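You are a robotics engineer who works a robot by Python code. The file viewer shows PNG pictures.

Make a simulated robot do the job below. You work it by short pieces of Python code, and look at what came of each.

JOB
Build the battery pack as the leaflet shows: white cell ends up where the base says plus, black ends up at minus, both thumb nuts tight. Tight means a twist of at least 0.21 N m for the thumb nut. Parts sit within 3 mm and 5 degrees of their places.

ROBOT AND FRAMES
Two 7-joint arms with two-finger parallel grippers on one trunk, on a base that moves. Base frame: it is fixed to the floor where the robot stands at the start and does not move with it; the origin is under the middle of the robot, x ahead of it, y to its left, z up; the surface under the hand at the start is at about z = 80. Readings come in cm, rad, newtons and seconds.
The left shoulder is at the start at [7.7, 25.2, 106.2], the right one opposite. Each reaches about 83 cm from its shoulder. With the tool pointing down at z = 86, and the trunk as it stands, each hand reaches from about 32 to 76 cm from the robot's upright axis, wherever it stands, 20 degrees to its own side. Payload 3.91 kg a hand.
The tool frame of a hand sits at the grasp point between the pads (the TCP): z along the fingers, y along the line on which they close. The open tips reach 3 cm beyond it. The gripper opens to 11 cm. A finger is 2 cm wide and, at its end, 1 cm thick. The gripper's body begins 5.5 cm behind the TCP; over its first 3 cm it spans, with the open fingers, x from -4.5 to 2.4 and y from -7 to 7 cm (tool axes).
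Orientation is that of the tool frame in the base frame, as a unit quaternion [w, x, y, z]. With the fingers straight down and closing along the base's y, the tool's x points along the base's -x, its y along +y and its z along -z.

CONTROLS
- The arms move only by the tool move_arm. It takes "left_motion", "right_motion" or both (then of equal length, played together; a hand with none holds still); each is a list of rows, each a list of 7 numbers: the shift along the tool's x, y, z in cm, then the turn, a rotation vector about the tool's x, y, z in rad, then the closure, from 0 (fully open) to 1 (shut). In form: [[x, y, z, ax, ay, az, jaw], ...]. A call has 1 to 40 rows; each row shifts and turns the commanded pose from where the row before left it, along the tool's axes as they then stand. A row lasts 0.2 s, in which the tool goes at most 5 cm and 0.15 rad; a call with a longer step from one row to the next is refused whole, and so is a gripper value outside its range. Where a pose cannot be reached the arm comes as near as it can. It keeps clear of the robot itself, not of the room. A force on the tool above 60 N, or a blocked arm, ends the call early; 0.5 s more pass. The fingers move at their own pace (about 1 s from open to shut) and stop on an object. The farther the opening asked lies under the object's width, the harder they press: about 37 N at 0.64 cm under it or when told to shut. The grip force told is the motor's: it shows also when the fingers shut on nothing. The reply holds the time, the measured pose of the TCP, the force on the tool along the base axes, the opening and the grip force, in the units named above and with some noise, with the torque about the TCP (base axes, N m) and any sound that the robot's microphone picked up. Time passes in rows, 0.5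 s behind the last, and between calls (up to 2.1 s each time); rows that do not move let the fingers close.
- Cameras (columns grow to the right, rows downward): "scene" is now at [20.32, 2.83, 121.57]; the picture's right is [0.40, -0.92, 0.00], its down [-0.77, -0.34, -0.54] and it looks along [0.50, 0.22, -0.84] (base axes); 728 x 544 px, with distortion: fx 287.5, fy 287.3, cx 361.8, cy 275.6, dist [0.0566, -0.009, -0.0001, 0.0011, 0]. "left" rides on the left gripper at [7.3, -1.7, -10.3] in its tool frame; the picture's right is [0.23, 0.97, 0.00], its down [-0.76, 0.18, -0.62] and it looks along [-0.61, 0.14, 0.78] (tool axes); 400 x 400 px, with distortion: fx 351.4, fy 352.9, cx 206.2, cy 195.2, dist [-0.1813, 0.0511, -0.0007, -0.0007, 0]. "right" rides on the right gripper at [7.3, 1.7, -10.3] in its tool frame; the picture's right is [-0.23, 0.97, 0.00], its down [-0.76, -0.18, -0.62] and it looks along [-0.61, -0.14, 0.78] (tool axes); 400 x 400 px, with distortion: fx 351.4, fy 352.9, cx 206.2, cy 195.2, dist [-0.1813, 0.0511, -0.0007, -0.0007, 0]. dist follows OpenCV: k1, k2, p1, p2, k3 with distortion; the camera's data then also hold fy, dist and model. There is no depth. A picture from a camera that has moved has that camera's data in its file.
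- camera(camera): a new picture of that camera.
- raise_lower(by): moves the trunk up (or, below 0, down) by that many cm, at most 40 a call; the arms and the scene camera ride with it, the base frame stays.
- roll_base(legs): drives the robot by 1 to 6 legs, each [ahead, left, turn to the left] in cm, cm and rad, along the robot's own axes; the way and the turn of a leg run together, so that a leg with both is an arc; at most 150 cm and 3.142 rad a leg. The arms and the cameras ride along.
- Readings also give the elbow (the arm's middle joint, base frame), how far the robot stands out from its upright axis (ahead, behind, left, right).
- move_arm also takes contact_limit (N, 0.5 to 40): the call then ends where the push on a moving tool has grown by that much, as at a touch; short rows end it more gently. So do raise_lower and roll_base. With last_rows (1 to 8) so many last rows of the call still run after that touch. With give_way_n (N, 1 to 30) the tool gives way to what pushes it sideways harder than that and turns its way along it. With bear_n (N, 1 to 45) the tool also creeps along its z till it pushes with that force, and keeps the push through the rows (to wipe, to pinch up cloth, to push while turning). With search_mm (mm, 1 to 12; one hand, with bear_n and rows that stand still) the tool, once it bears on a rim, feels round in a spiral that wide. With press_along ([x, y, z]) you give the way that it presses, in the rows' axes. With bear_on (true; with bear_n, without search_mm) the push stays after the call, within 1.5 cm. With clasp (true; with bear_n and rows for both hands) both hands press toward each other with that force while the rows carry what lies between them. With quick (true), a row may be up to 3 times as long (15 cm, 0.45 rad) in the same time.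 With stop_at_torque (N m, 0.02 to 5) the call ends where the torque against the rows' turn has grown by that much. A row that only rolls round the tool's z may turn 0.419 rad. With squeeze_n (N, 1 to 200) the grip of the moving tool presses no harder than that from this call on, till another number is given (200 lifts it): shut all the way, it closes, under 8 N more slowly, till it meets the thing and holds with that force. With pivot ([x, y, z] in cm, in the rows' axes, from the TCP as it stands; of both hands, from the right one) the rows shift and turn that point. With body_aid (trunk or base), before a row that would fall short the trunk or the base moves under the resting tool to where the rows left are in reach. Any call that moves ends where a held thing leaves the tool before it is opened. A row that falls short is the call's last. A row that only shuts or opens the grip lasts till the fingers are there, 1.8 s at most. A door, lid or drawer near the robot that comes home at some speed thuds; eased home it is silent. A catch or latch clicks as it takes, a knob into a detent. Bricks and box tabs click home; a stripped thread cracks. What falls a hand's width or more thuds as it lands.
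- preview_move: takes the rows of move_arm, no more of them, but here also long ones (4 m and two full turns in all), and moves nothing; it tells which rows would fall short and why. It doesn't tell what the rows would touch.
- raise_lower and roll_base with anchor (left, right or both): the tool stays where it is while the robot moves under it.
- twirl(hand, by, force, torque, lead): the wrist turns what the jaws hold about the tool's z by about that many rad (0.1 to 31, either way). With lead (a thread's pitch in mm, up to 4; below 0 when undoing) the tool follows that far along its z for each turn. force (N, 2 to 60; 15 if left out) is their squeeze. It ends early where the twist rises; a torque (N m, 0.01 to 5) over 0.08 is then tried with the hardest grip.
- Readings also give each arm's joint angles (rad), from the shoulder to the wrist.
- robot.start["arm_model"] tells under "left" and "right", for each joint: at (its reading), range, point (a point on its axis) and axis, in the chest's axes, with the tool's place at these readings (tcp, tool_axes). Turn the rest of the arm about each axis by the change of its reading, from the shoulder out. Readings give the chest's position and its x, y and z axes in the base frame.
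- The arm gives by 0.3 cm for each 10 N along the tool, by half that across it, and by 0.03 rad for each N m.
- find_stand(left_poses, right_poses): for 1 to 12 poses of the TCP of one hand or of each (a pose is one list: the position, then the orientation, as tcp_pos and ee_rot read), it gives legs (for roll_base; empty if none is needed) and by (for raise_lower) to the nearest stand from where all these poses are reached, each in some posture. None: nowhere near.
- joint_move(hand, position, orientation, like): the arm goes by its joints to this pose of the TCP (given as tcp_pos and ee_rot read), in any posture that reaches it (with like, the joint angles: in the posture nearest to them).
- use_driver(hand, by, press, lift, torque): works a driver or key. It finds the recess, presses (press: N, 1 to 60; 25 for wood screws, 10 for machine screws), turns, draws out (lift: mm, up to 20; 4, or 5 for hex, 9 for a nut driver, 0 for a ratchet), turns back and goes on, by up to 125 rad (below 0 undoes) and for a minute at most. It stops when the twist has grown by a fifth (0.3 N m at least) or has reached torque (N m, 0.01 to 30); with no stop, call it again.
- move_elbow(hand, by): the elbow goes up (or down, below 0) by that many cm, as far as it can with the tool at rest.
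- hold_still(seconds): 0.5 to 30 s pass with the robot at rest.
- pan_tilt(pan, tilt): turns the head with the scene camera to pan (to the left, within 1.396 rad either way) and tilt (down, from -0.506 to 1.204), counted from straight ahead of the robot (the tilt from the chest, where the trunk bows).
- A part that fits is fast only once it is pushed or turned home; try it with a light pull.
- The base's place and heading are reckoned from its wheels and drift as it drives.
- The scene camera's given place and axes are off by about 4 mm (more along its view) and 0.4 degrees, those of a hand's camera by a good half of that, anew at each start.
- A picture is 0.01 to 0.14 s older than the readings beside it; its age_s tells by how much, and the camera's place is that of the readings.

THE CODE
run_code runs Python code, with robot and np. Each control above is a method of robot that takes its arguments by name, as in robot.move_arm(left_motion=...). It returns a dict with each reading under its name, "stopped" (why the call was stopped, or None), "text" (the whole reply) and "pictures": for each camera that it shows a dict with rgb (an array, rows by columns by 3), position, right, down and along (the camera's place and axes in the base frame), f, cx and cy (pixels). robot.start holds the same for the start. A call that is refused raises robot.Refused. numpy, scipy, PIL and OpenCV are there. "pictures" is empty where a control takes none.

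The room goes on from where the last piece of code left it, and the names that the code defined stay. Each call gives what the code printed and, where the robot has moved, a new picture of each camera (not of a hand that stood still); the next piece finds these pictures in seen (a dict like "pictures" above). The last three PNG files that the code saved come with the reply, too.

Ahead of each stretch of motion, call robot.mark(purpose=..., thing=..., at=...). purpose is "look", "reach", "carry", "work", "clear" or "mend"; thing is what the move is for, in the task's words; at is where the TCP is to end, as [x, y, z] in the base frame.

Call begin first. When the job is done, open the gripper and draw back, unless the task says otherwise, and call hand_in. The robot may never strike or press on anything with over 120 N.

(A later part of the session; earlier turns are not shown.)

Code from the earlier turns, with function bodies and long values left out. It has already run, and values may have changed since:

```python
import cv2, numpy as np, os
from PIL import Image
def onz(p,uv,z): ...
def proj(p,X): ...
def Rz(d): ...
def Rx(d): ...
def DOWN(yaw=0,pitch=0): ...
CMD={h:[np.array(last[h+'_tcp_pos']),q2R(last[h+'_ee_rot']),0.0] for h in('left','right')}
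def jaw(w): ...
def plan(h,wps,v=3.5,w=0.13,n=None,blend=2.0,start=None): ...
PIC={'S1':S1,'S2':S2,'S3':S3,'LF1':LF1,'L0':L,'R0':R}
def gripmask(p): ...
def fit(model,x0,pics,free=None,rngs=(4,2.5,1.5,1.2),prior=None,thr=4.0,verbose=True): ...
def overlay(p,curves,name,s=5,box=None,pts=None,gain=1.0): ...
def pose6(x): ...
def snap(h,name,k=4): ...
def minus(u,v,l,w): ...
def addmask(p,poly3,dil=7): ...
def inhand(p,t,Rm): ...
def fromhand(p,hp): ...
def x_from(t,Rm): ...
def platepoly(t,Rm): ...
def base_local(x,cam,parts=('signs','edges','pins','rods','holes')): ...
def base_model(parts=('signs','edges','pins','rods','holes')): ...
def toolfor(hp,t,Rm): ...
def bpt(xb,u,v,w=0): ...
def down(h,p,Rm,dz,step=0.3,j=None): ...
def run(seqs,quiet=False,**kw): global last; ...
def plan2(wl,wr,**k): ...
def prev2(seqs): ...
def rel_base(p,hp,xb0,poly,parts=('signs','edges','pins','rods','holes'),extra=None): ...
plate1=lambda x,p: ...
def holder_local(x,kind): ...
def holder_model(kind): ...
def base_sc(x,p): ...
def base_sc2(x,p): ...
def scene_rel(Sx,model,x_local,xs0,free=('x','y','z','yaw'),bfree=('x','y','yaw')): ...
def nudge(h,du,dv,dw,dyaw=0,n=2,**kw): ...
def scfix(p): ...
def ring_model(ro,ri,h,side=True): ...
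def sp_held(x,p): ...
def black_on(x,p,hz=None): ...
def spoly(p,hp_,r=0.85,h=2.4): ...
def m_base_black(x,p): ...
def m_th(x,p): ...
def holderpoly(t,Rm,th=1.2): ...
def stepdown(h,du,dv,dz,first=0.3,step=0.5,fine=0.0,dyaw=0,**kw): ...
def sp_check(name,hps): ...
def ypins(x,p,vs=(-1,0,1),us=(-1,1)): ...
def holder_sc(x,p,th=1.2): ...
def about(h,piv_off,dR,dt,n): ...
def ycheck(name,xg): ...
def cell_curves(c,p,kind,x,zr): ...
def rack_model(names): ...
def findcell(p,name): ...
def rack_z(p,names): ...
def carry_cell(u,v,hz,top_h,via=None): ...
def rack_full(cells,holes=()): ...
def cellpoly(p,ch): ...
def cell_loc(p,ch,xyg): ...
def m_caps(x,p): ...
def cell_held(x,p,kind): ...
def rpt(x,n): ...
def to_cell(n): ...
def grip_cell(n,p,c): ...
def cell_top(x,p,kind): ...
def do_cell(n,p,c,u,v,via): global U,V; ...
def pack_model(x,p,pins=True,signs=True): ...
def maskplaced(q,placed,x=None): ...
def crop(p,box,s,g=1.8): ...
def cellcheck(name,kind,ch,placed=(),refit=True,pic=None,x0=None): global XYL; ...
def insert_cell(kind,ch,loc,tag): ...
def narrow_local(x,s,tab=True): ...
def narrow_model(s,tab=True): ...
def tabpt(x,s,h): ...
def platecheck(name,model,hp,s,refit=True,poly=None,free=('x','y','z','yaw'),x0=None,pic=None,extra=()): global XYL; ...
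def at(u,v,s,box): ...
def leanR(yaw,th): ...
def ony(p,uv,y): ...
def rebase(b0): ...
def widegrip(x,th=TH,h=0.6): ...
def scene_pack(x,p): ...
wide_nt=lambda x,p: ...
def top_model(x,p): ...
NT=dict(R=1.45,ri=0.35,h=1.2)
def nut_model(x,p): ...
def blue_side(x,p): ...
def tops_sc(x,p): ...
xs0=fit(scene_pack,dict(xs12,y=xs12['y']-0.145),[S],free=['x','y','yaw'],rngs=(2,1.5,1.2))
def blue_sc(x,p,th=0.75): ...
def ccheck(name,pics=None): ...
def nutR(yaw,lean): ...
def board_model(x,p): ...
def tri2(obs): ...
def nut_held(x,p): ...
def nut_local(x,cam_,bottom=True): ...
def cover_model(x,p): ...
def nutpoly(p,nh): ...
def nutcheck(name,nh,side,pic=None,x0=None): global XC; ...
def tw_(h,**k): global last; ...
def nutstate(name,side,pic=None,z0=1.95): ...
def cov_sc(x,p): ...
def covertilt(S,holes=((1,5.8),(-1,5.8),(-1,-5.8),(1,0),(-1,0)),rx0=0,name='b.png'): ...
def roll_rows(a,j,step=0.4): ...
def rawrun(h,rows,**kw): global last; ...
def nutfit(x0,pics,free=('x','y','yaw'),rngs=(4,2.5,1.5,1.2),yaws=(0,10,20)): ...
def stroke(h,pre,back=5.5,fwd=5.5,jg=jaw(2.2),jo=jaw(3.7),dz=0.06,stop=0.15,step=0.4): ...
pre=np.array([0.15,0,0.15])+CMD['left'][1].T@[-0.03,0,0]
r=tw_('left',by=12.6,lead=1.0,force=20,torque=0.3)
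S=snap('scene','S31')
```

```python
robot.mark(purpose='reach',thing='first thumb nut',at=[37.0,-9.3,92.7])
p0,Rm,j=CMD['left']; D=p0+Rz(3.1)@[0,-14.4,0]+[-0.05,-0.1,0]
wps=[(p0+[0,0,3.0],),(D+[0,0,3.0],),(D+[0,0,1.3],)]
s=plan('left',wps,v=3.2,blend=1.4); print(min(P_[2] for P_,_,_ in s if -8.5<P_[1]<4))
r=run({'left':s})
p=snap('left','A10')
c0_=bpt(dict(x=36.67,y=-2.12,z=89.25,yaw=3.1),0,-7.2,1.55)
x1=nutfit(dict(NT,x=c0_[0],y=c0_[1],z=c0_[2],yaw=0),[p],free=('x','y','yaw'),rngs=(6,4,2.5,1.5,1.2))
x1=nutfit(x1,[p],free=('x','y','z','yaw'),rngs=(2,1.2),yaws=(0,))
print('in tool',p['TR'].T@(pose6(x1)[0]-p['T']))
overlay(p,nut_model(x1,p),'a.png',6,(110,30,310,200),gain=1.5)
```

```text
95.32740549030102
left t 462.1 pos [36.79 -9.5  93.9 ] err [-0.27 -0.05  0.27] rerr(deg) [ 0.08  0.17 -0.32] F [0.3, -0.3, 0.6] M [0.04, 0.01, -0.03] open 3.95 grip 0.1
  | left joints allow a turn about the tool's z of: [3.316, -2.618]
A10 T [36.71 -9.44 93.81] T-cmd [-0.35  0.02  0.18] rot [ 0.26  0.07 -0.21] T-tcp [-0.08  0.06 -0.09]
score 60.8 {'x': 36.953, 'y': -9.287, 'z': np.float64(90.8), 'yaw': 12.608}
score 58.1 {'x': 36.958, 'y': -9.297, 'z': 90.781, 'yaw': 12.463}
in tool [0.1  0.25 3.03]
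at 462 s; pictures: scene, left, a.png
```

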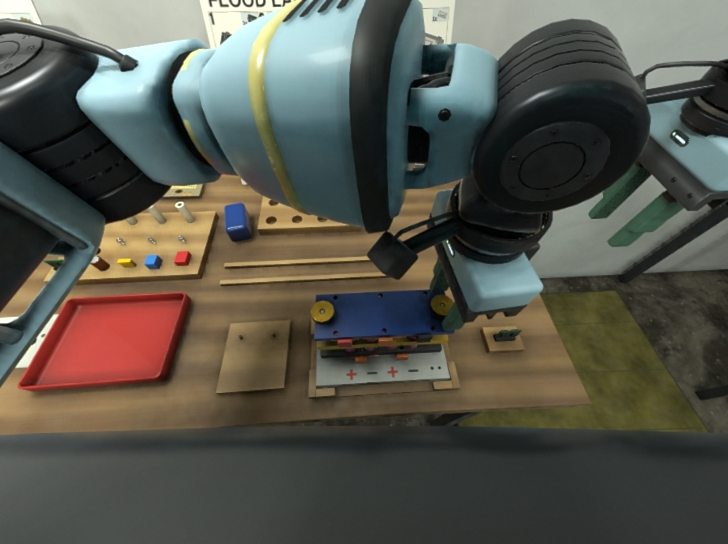

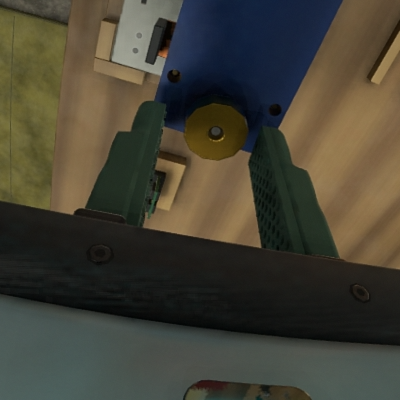

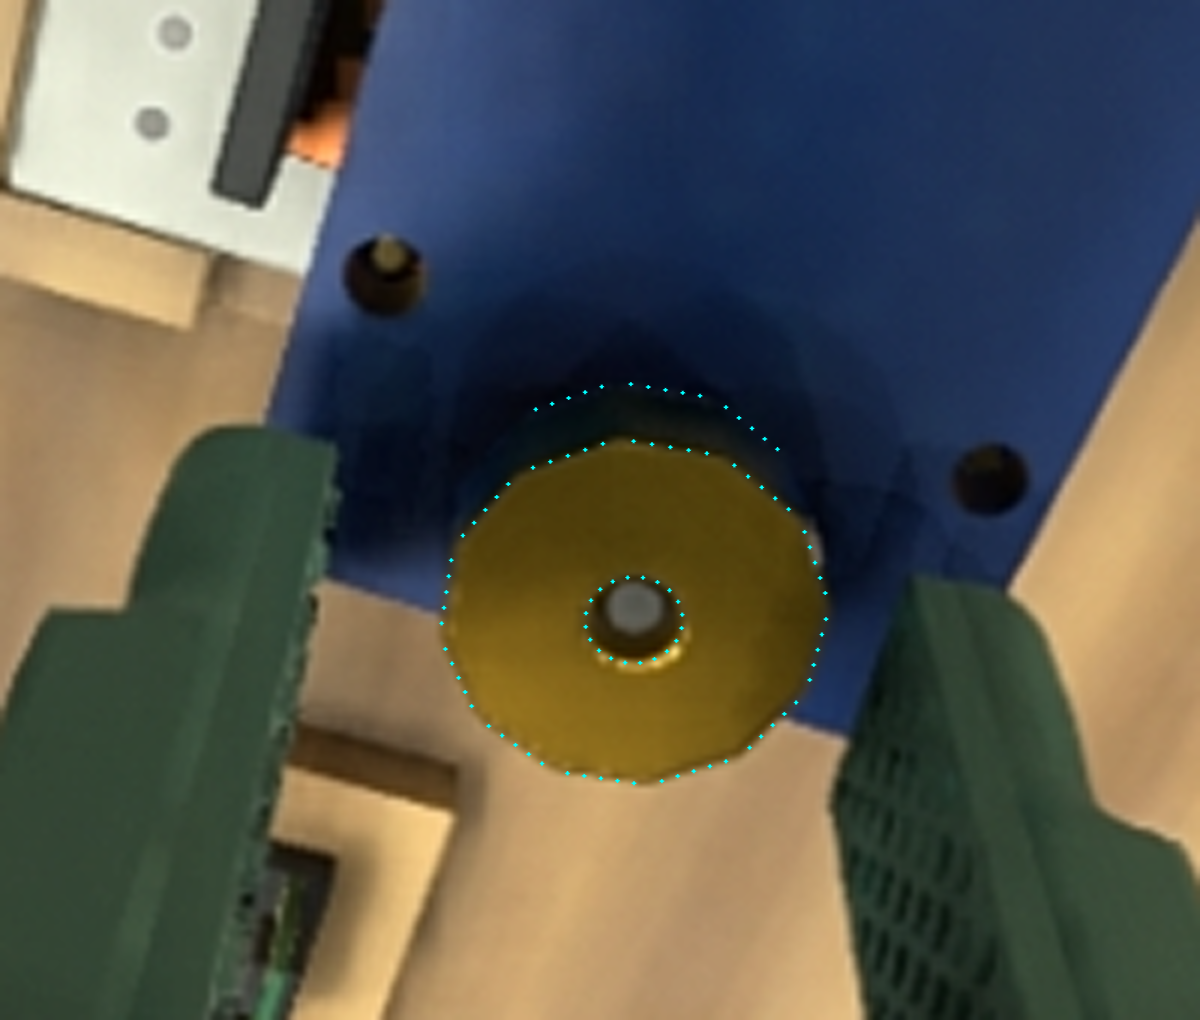

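```python
p0,Rm,j=CMD['left']; D=p0+Rm@[0.08,0.17,1.1]
r=run({'left':plan('left',[(D,None,jaw(3.6))],v=0.7)})
xn,xc=nutstate('A11',-1)
d=PIC['A11']['TR'].T@(pose6(xn)[0]-PIC['A11']['T'])
assert np.hypot(d[0],d[1])<0.12
robot.mark(purpose='work',thing='first thumb nut',at=[37.0,-9.3,92.7])
r=tw_('left',by=9.4,lead=1.0,force=20,torque=0.3)
print(r['stopped'])
xn,xc=nutstate('A12',-1)
S=snap('scene','S32'); Image.fromarray(crop(S,(300,270,540,400),5.5,1.2)).save('b.png')
```

```text
left t 463.1 pos [37.02 -9.39 92.8 ] err [-0.21 -0.04  0.27] rerr(deg) [ 0.08  0.17 -0.32] F [-0.2, -0.3, 0.2] M [-0.02, -0.03, 0.03] open 3.64 grip 0.1
  | left joints allow a turn about the tool's z of: [3.316, -2.618]
A11 T [37.06 -9.39 92.75] T-cmd [-0.17 -0.04  0.22] rot [ 0.23  0.03 -0.21] T-tcp [ 0.04 -0.   -0.05]
n 43 med|r| 0.12 x=36.645(0.009) y=-2.287(0.010) z=89.282(0.014) yaw=3.084(0.093)
score 68 nut top [-0.06  0.12  1.52] nut yaw 11.9 in tool [ 0.04 -0.1   1.94] abs [36.97 -9.36 90.8 ]
clock: 510.0
left_tcp_pos: [37.01, -9.27, 92.59]
left_ee_rot: [0.003, 0.88, -0.475, 0.003]
left_contact_force: [0.2, 0.2, -0.3]
left_mean force: [-0.02, 0.33, 0.02]
left_moment: [-0.01, 0.02, 0.0]
left_opening: 4.06
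left_gripper_force: 0.1
left_joint angles: [1.997, -0.061, -1.299, 1.778, 1.487, -1.864, -2.323]
left_elbow: [41.1, 20.13, 102.71]
fingers rolled: 8.482
strokes: 7
stopped: the twist at the wrist rose to the torque asked for
yaw 123.28263905280392 pos [37.01 -9.27 92.59]
the twist at the wrist rose to the torque asked for
A12 T [37.03 -9.26 92.76] T-cmd [-0.2   0.09  0.44] rot [-0.19  0.18 -0.18] T-tcp [0.02 0.01 0.17]
n 60 med|r| 0.04 x=36.605(0.005) y=-1.985(0.006) z=89.252(0.012) yaw=3.322(0.061)
score 61 nut top [-0.04 -0.05  1.5 ] nut yaw 13.8 in tool [-0.07  0.01  2.  ] abs [36.99 -9.22 90.75]
at 510 s; pictures: scene, left, a.png, b.png
```

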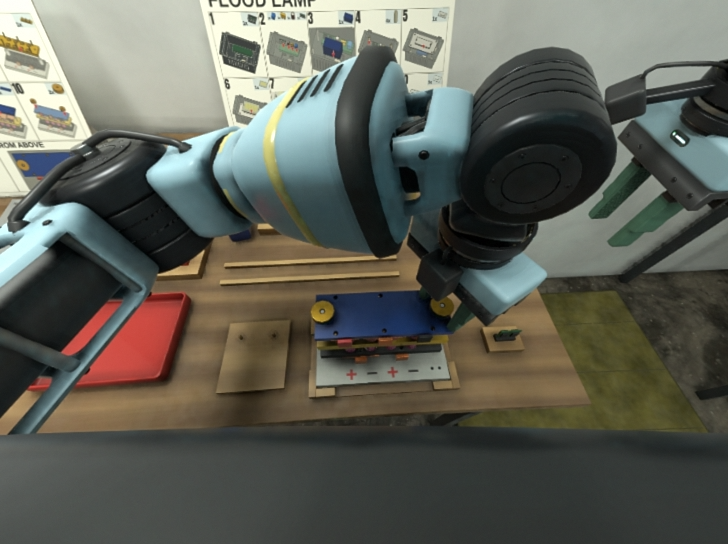

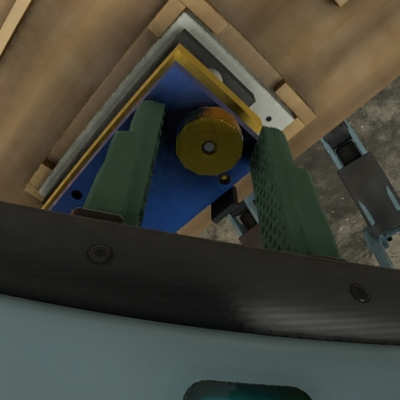

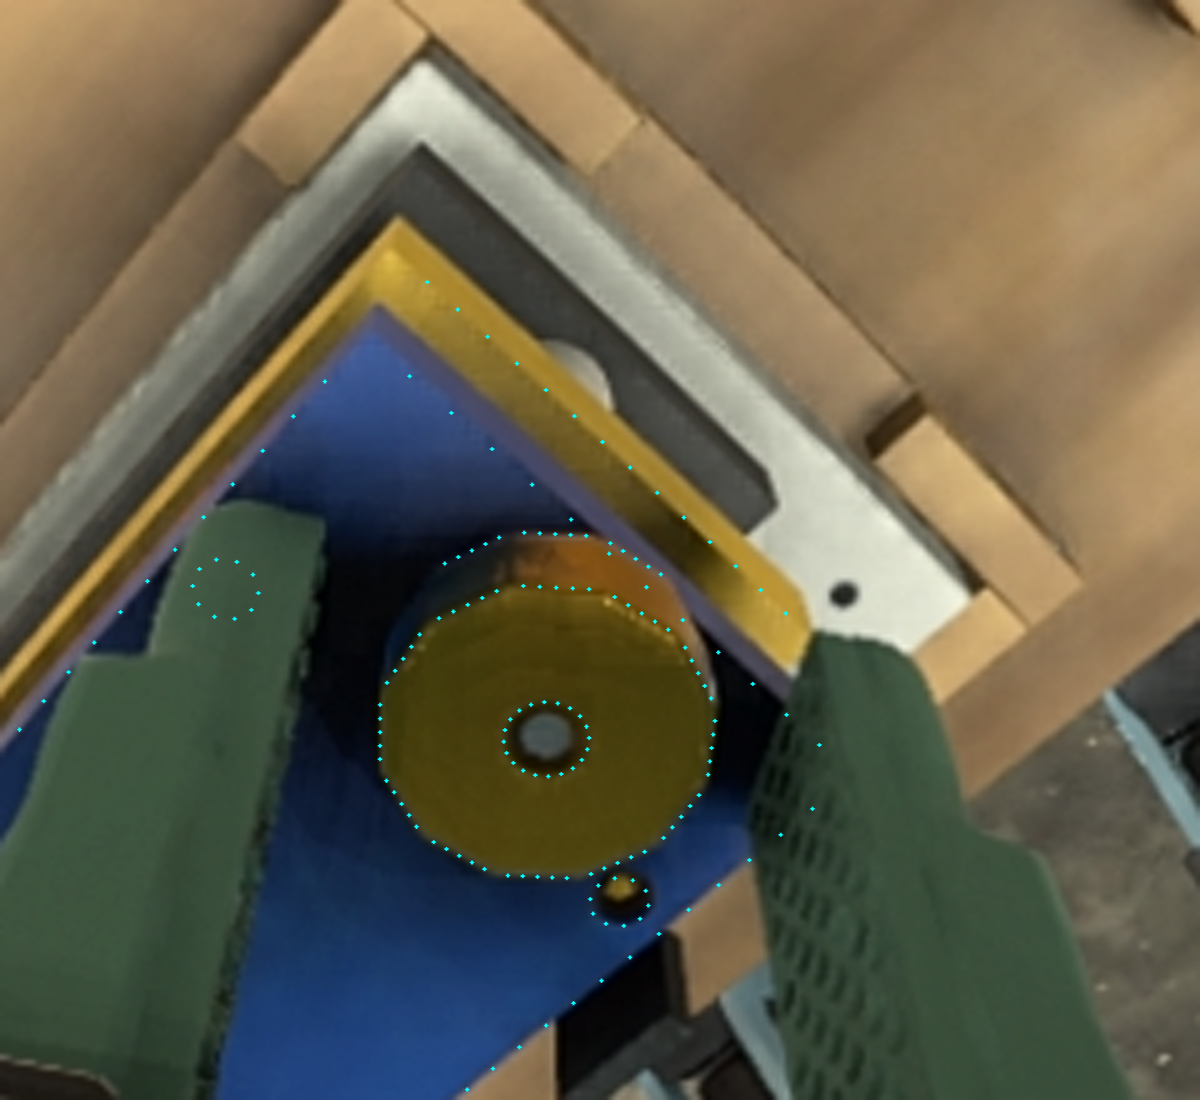

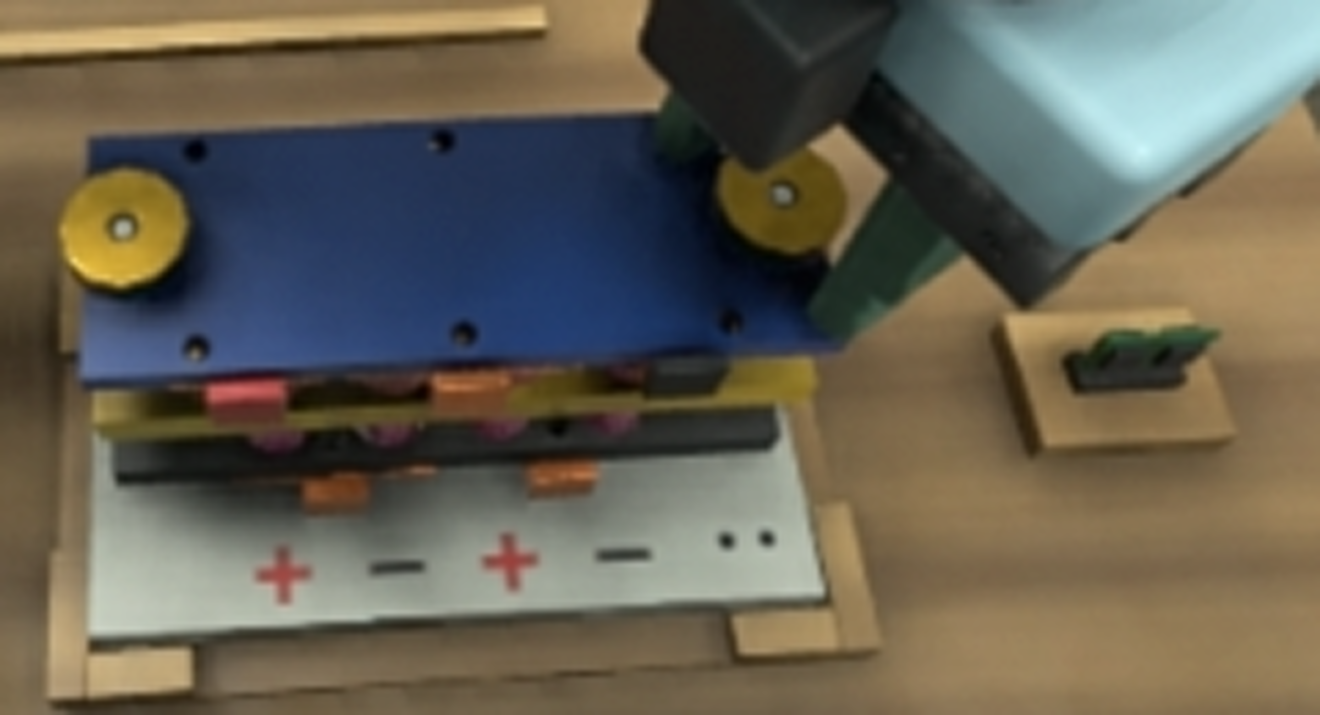

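```python
P_=np.array([37,-21.7,82.5]); ims=[]
for nm,pp in PIC.items():
    d=P_-pp['position']
    if pp.get('hand','scene')!='scene' and d@pp['along']/np.linalg.norm(d)>0.7:
        uv=proj(pp,P_[None])[0]
        if 10<uv[0]<390 and 10<uv[1]<260 and not gripmask(pp)[int(uv[1]),int(uv[0])]: print(nm,pp['hand'],uv,np.linalg.norm(d),d/np.linalg.norm(d))
S=PIC['S32']; Image.fromarray(crop(S,(478,318,533,358),22,1.6)).save('a.png')
L=PIC['LF1']; rot=lambda im:np.rot90(im,2)
Image.fromarray(np.hstack([rot(crop(L,(322,48,398,118),10,1.2)),rot(crop(L,(226,18,302,88),10,1.2))])).save('b.png')
Image.fromarray(rot(crop(L,(78,0,198,72),10,1.2))).save('c.png')
```

```text
k1 right [74.25 86.59] 36.67017856347332 [-0.39 -0.27 -0.88]
k2 right [ 11.19 206.07] 24.92733867134706 [-0.59 -0.47 -0.66]
jRB4 left [139.48 220.62] 32.23488805044465 [ 0.02 -0.69 -0.72]
at 510 s; pictures: a.png, b.png, c.png
```

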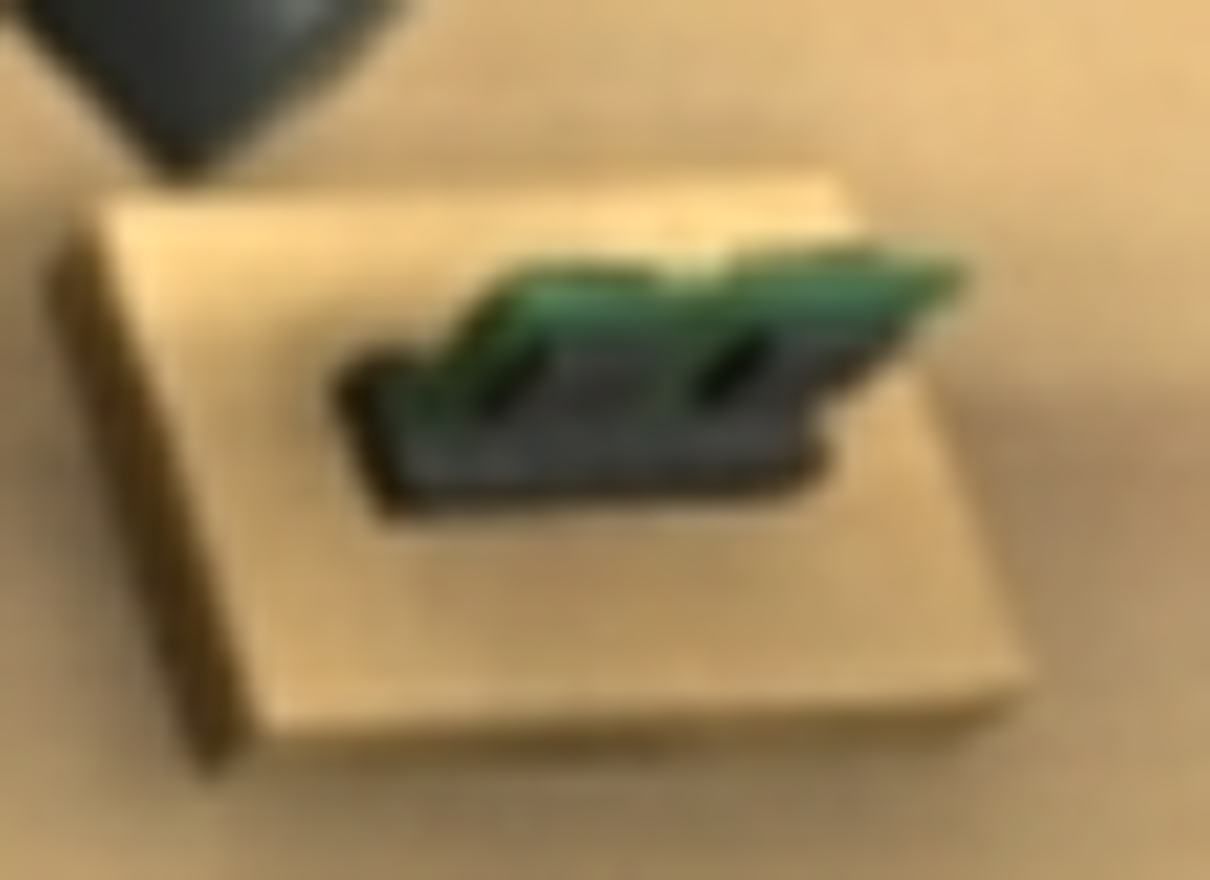

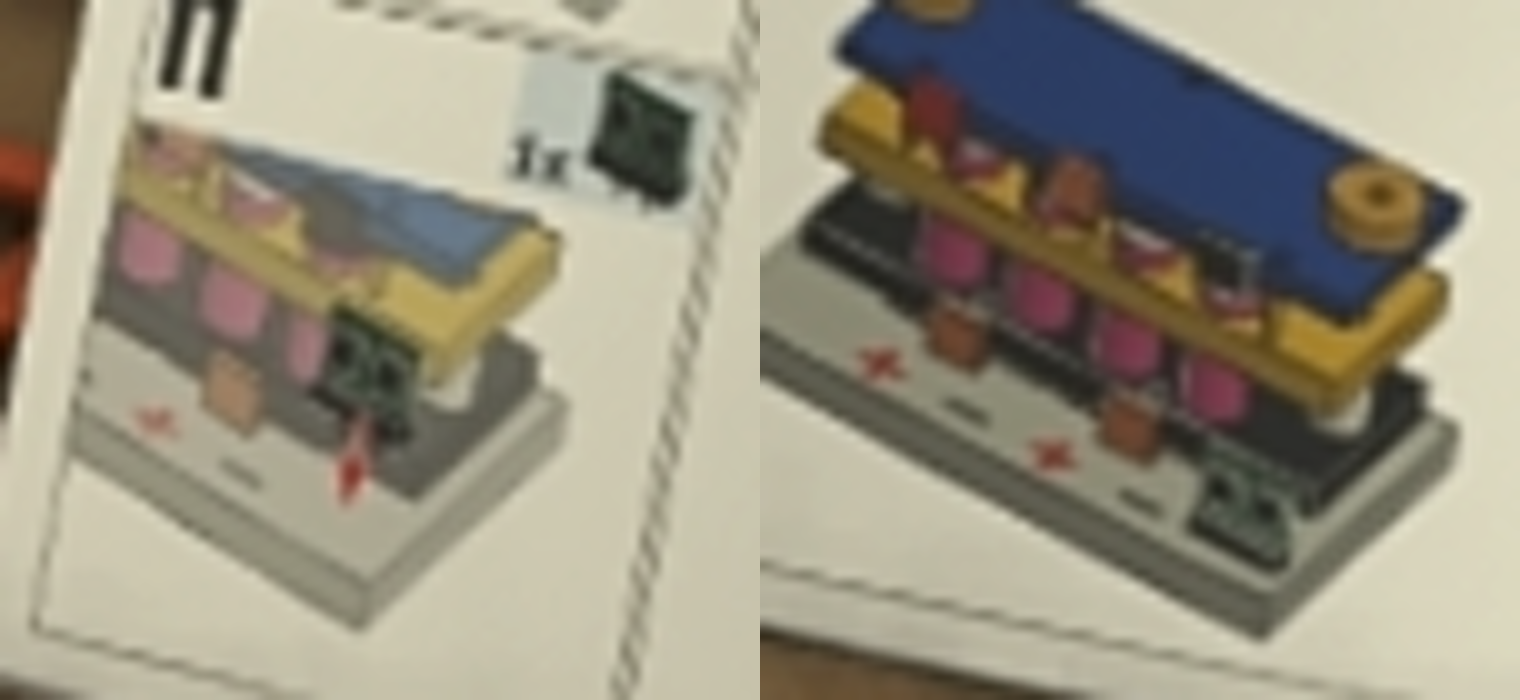

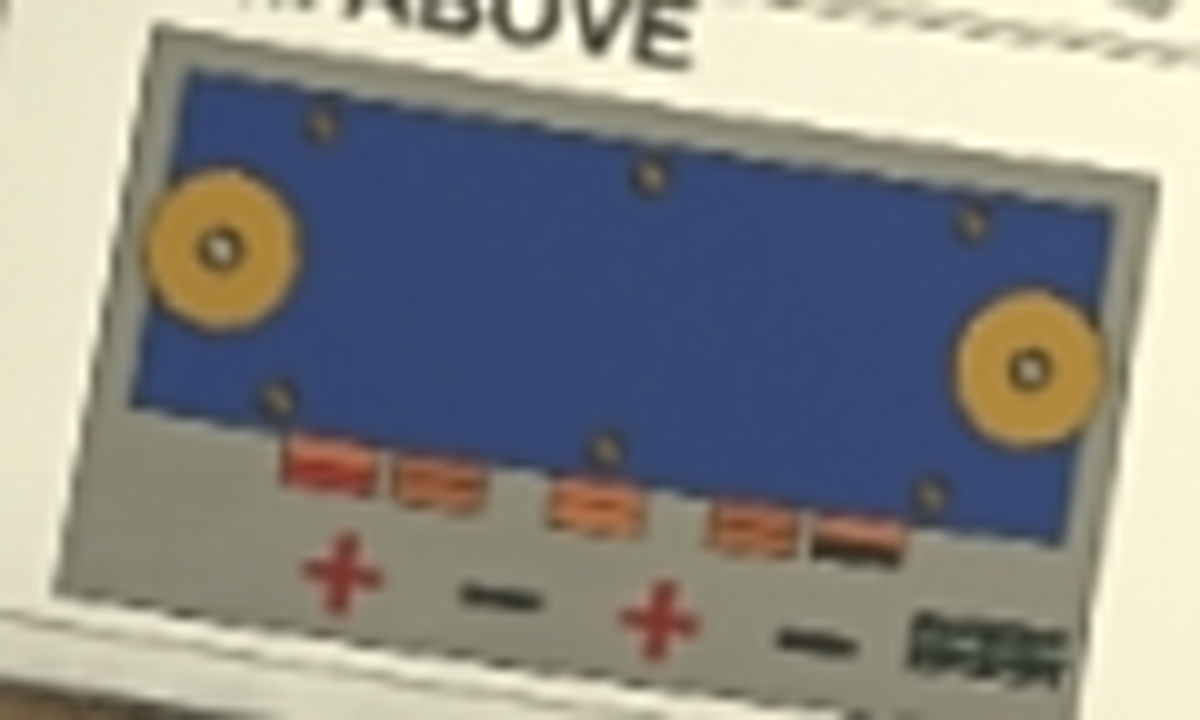

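```python
Image.fromarray(np.hstack([crop(PIC['k1'],(44,56,104,116),12,1.6),crop(PIC['k2'],(0,170,60,230),12,1.6)])).save('a.png')
S=PIC['S32']; a=lambda u,v:np.array([478+u/22-0.5,318+v/22-0.5])
for z in(80.65,):
    print('block',[onz(S,a(*uv),z) for uv in((100,200),(835,175),(1035,675),(268,730))])
print('foot',[onz(S,a(*uv),81.0) for uv in((365,350),(410,490),(825,445))])
for z in(83,83.5,84): print(z,[onz(S,a(*uv),z) for uv in((520,285),(960,268))])
print('pack in scene',fit(scene_pack,xs0,[S],free=['x','y','yaw'],rngs=(2,1.5,1.2))['x'])
```

```text
block [array([ 38.58, -18.35,  80.65]), array([ 38.8 , -23.33,  80.65]), array([ 35.32, -23.57,  80.65]), array([ 34.89, -18.56,  80.65])]
foot [array([ 37.37, -19.69,  81.  ]), array([ 36.4 , -19.73,  81.  ]), array([ 36.74, -22.51,  81.  ])]
83 [array([ 37.03, -19.82,  83.  ]), array([ 37.17, -22.6 ,  83.  ])]
83.5 [array([ 36.83, -19.56,  83.5 ]), array([ 36.97, -22.31,  83.5 ])]
84 [array([ 36.63, -19.31,  84.  ]), array([ 36.76, -22.02,  84.  ])]
n 100 med|r| 0.08 x=36.730(0.006) y=-2.601(0.011) yaw=3.307(0.081)
pack in scene 36.73031788352168
at 510 s; pictures: a.png
```

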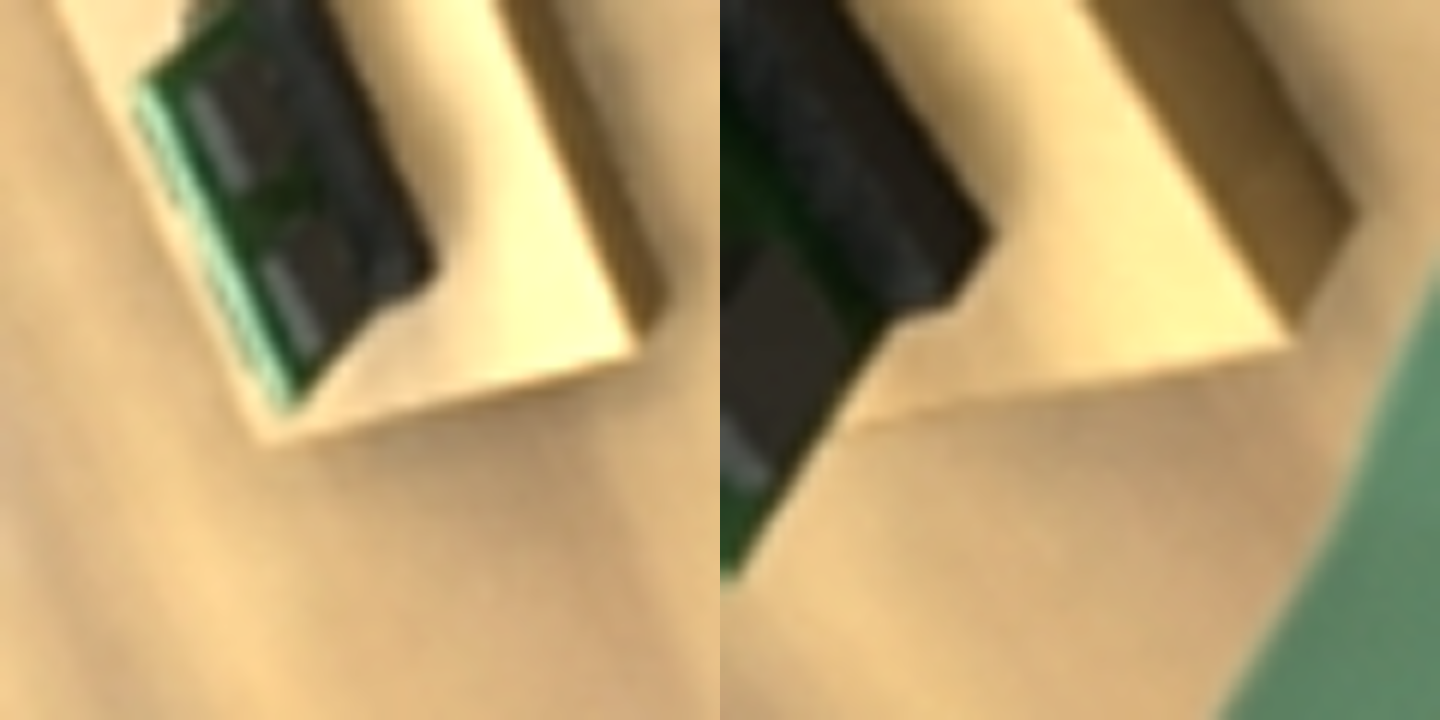

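```python
robot.mark(purpose='reach',thing='second thumb nut',at=[36.25,5.1,92.7])
p0,Rm,j=CMD['left']; D=p0+Rz(3.3)@[0,14.4,0]+[-0.08,0.0,0]; R1=Rz(70)@Rm
sl=plan('left',[(p0+[0,0,3.0],),(D+[0,0,3.0],R1),(D+[0,0,1.3],)],v=3.2,blend=1.4,w=0.14)
HP=np.array([36.75,-20.65,89.6])-[-0.15,0.3,0.2]
sr=[tuple(CMD['right'])]*2+plan('right',[(HP+[1.5,-1.5,5],DOWN(-4),jaw(4.4)),(HP,DOWN(3.4))],v=3.2,w=0.14)
print(len(sl),len(sr),min(P_[2] for P_,_,_ in sl if -8.5<P_[1]<4))
prev2({'left':sl,'right':sr})
r=run({'left':sl,'right':sr})
p=snap('left','B9')
c0_=bpt(dict(x=36.65,y=-2.05,z=89.25,yaw=3.3),0,7.2,1.5)
x1=nutfit(dict(NT,x=c0_[0],y=c0_[1],z=c0_[2],yaw=0),[p],free=('x','y','yaw'),rngs=(6,4,2.5,1.5,1.2))
x1=nutfit(x1,[p],free=('x','y','z','yaw'),rngs=(2,1.2),yaws=(0,))
dB=p['TR'].T@(pose6(x1)[0]-p['T']); print('in tool',dB)
overlay(p,nut_model(x1,p),'a.png',6,(110,30,310,200),gain=1.5)
pr=snap('right','P1'); Image.fromarray(crop(pr,(130,30,270,170),8,1.4)).save('b.png')
```

```text
13 16 95.3205103933548
16 every row is in reach
left t 513.6 pos [36.08  5.01 93.86] err [-0.24 -0.02  0.24] rerr(deg) [-0.45  0.08 -0.16] F [-0.2, 0.0, 0.1] M [0.04, 0.03, 0.01] open 4.06 grip 0.0
right t 513.6 pos [ 36.63 -20.61  89.58] err [-0.27  0.34  0.18] rerr(deg) [0.   0.   0.04] F [0.6, 0.8, -0.8] M [-0.01, 0.02, 0.0] open 4.36 grip 0.0
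  | left joints allow a turn about the tool's z of: [1.92, -4.189] / right joints allow a turn about the tool's z of: [4.712, -1.222]
B9 T [36.21  5.05 93.88] T-cmd [-0.11  0.03  0.26] rot [-0.47  0.04 -0.11] T-tcp [0.13 0.04 0.02]
score 45.0 {'x': 36.198, 'y': 5.039, 'z': np.float64(90.75), 'yaw': 17.936}
score 58.5 {'x': 36.259, 'y': 5.067, 'z': 90.856, 'yaw': 18.614}
in tool [ 0.04 -0.02  3.02]
P1 T [ 36.76 -20.6   89.77] T-cmd [-0.14  0.35  0.37] rot [-0.19 -0.08 -0.24] T-tcp [0.13 0.01 0.19]
at 514 s; pictures: scene, right, left, a.png, b.png
```

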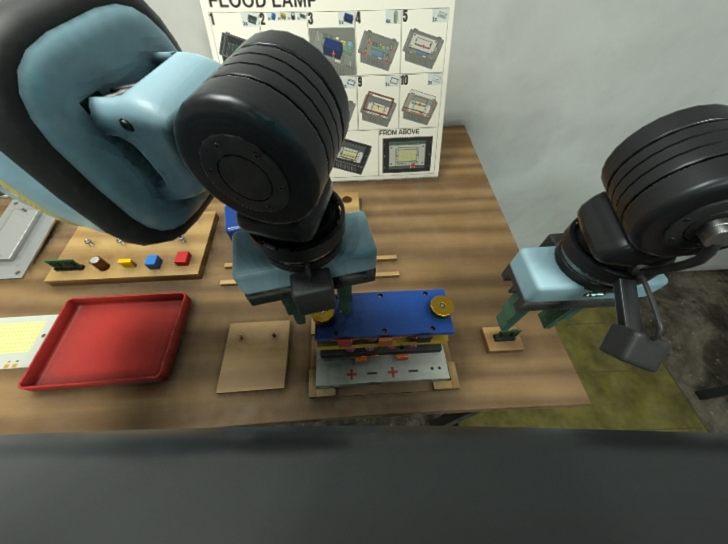

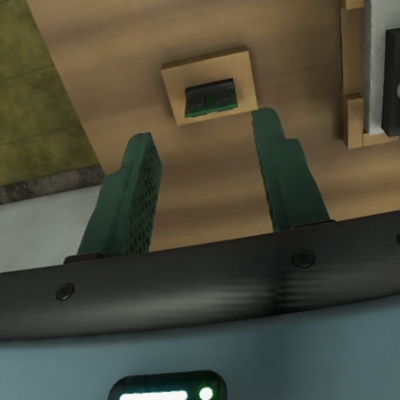

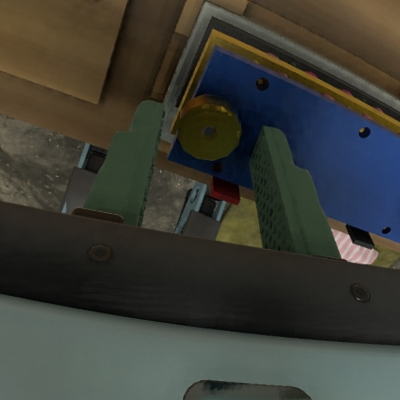

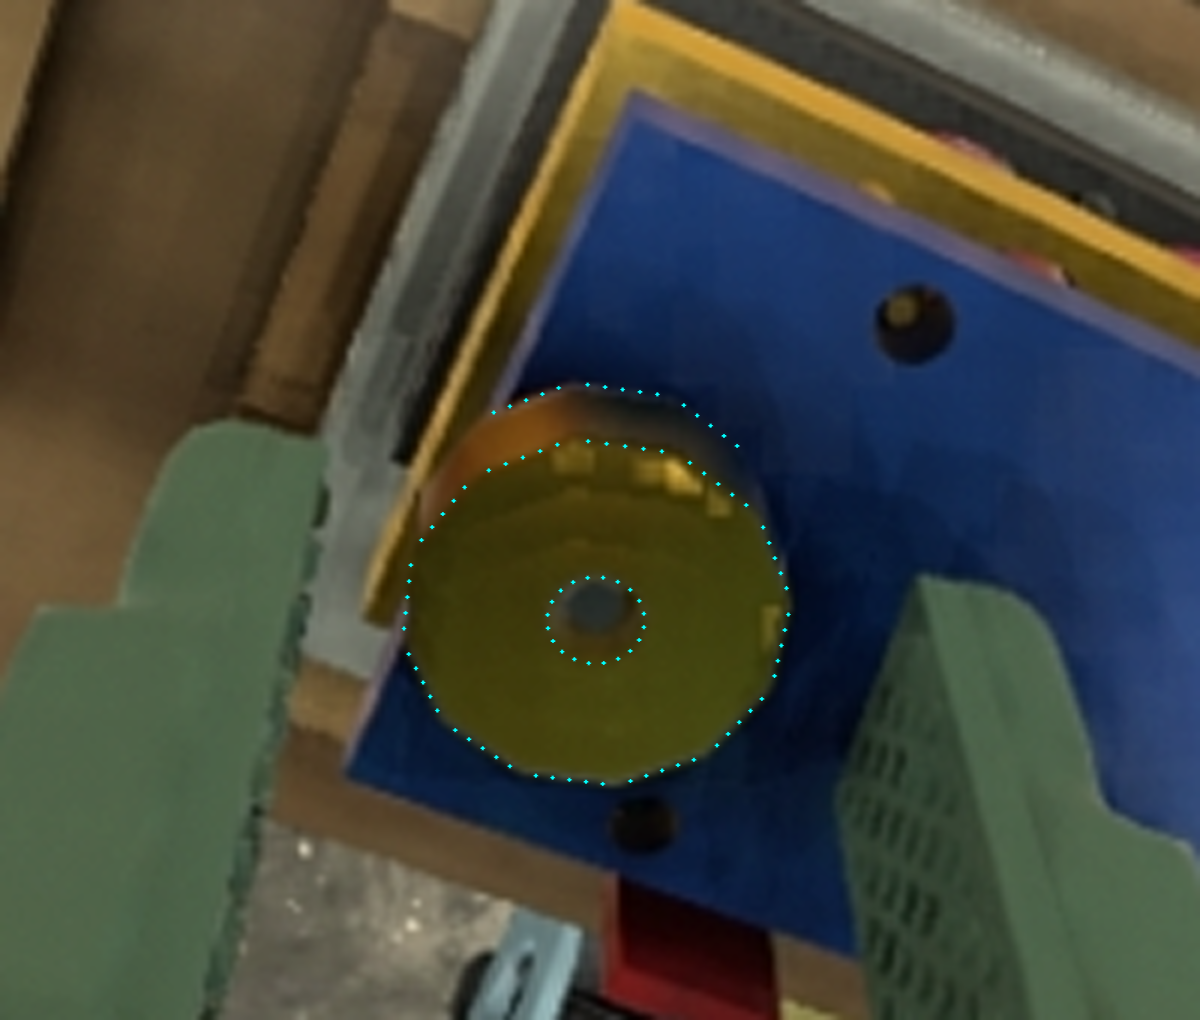

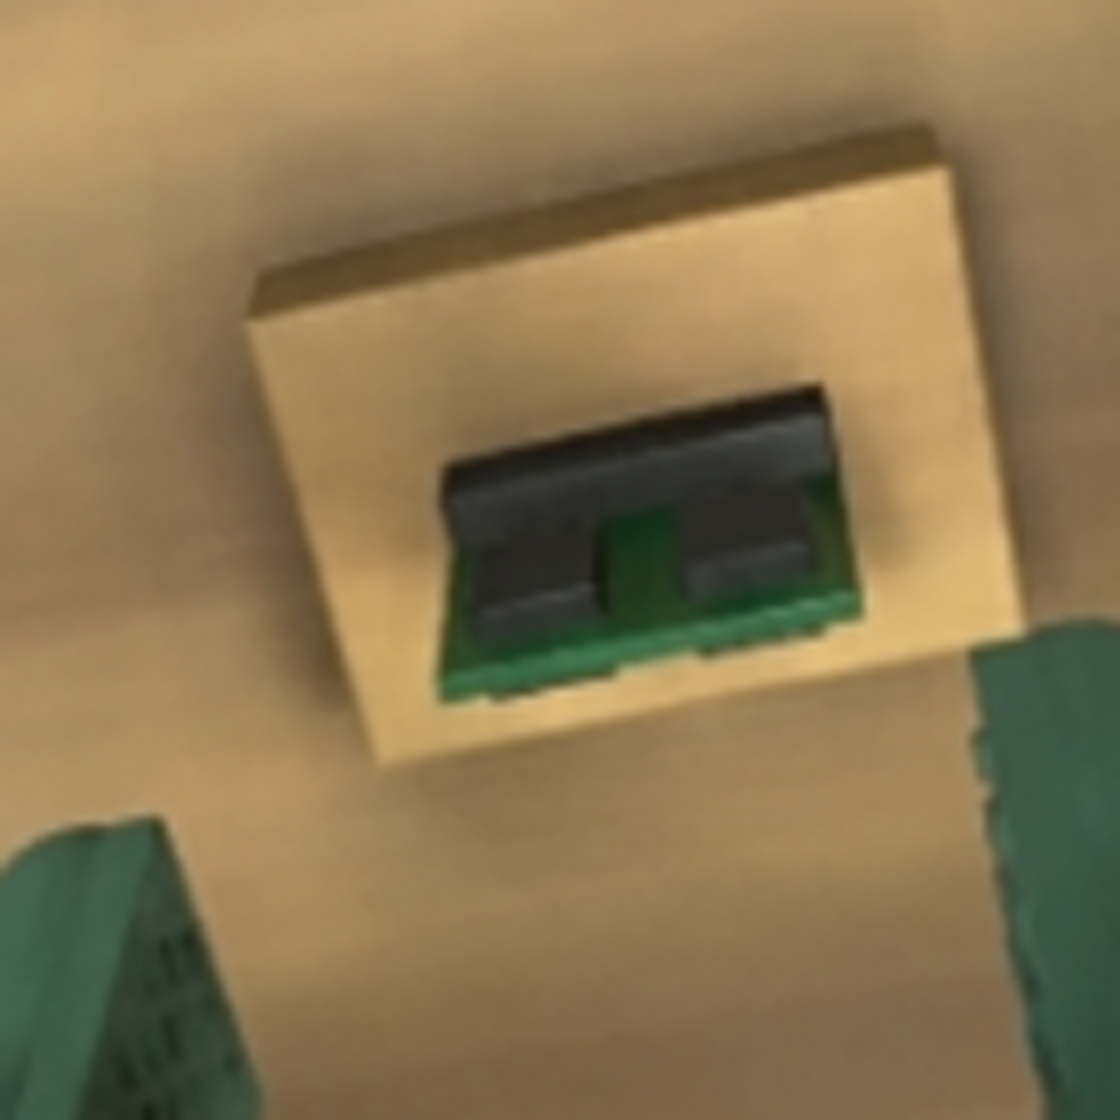

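```python
p0,Rm,j=CMD['left']; D=p0+Rm@[0.0,0.0,1.08]
r=run({'left':plan('left',[(D,None,jaw(3.6))],v=0.7)})
robot.mark(purpose='work',thing='second thumb nut',at=[36.25,5.1,92.8])
r=tw_('left',by=6.3,lead=1.0,force=30,torque=0.3)
print(r['stopped'])
xn,xc=nutstate('B10',1)
S=snap('scene','S33'); Image.fromarray(crop(S,(300,270,540,400),5.5,1.2)).save('b.png')
```

```text
left t 514.8 pos [36.15  5.1  92.86] err [-0.17  0.07  0.32] rerr(deg) [-0.45  0.08 -0.16] F [-0.5, -0.3, -0.4] M [0.01, 0.02, -0.01] open 3.66 grip 0.1
  | left joints allow a turn about the tool's z of: [1.745, -4.189]
clock: 524.5
left_tcp_pos: [36.09, 5.03, 92.78]
left_ee_rot: [0.0, 0.996, 0.085, 0.004]
left_contact_force: [0.1, -0.3, -0.5]
left_mean force: [0.12, -0.09, -0.01]
left_moment: [-0.03, 0.02, 0.0]
left_opening: 4.03
left_gripper_force: 0.1
left_joint angles: [2.152, 0.401, -1.414, 2.189, 1.676, -1.696, -1.176]
left_elbow: [40.0, 35.52, 107.55]
fingers rolled: 0.017
strokes: 2
stopped: the twist at the wrist rose to the torque asked for
yaw -170.24408281958677 pos [36.09  5.03 92.78]
the twist at the wrist rose to the torque asked for
B10 T [36.22  5.04 92.88] T-cmd [-0.1   0.01  0.42] rot [-0.26 -0.16 -0.04] T-tcp [0.13 0.01 0.1 ]
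n 81 med|r| 0.11 x=36.541(0.005) y=-2.276(0.007) z=89.372(0.011) yaw=2.987(0.039)
score 58 nut top [-0.01  0.1   1.55] nut yaw 18.4 in tool [-0.09  0.01  1.96] abs [36.15  5.01 90.92]
at 525 s; pictures: scene, left, a.png, b.png
```

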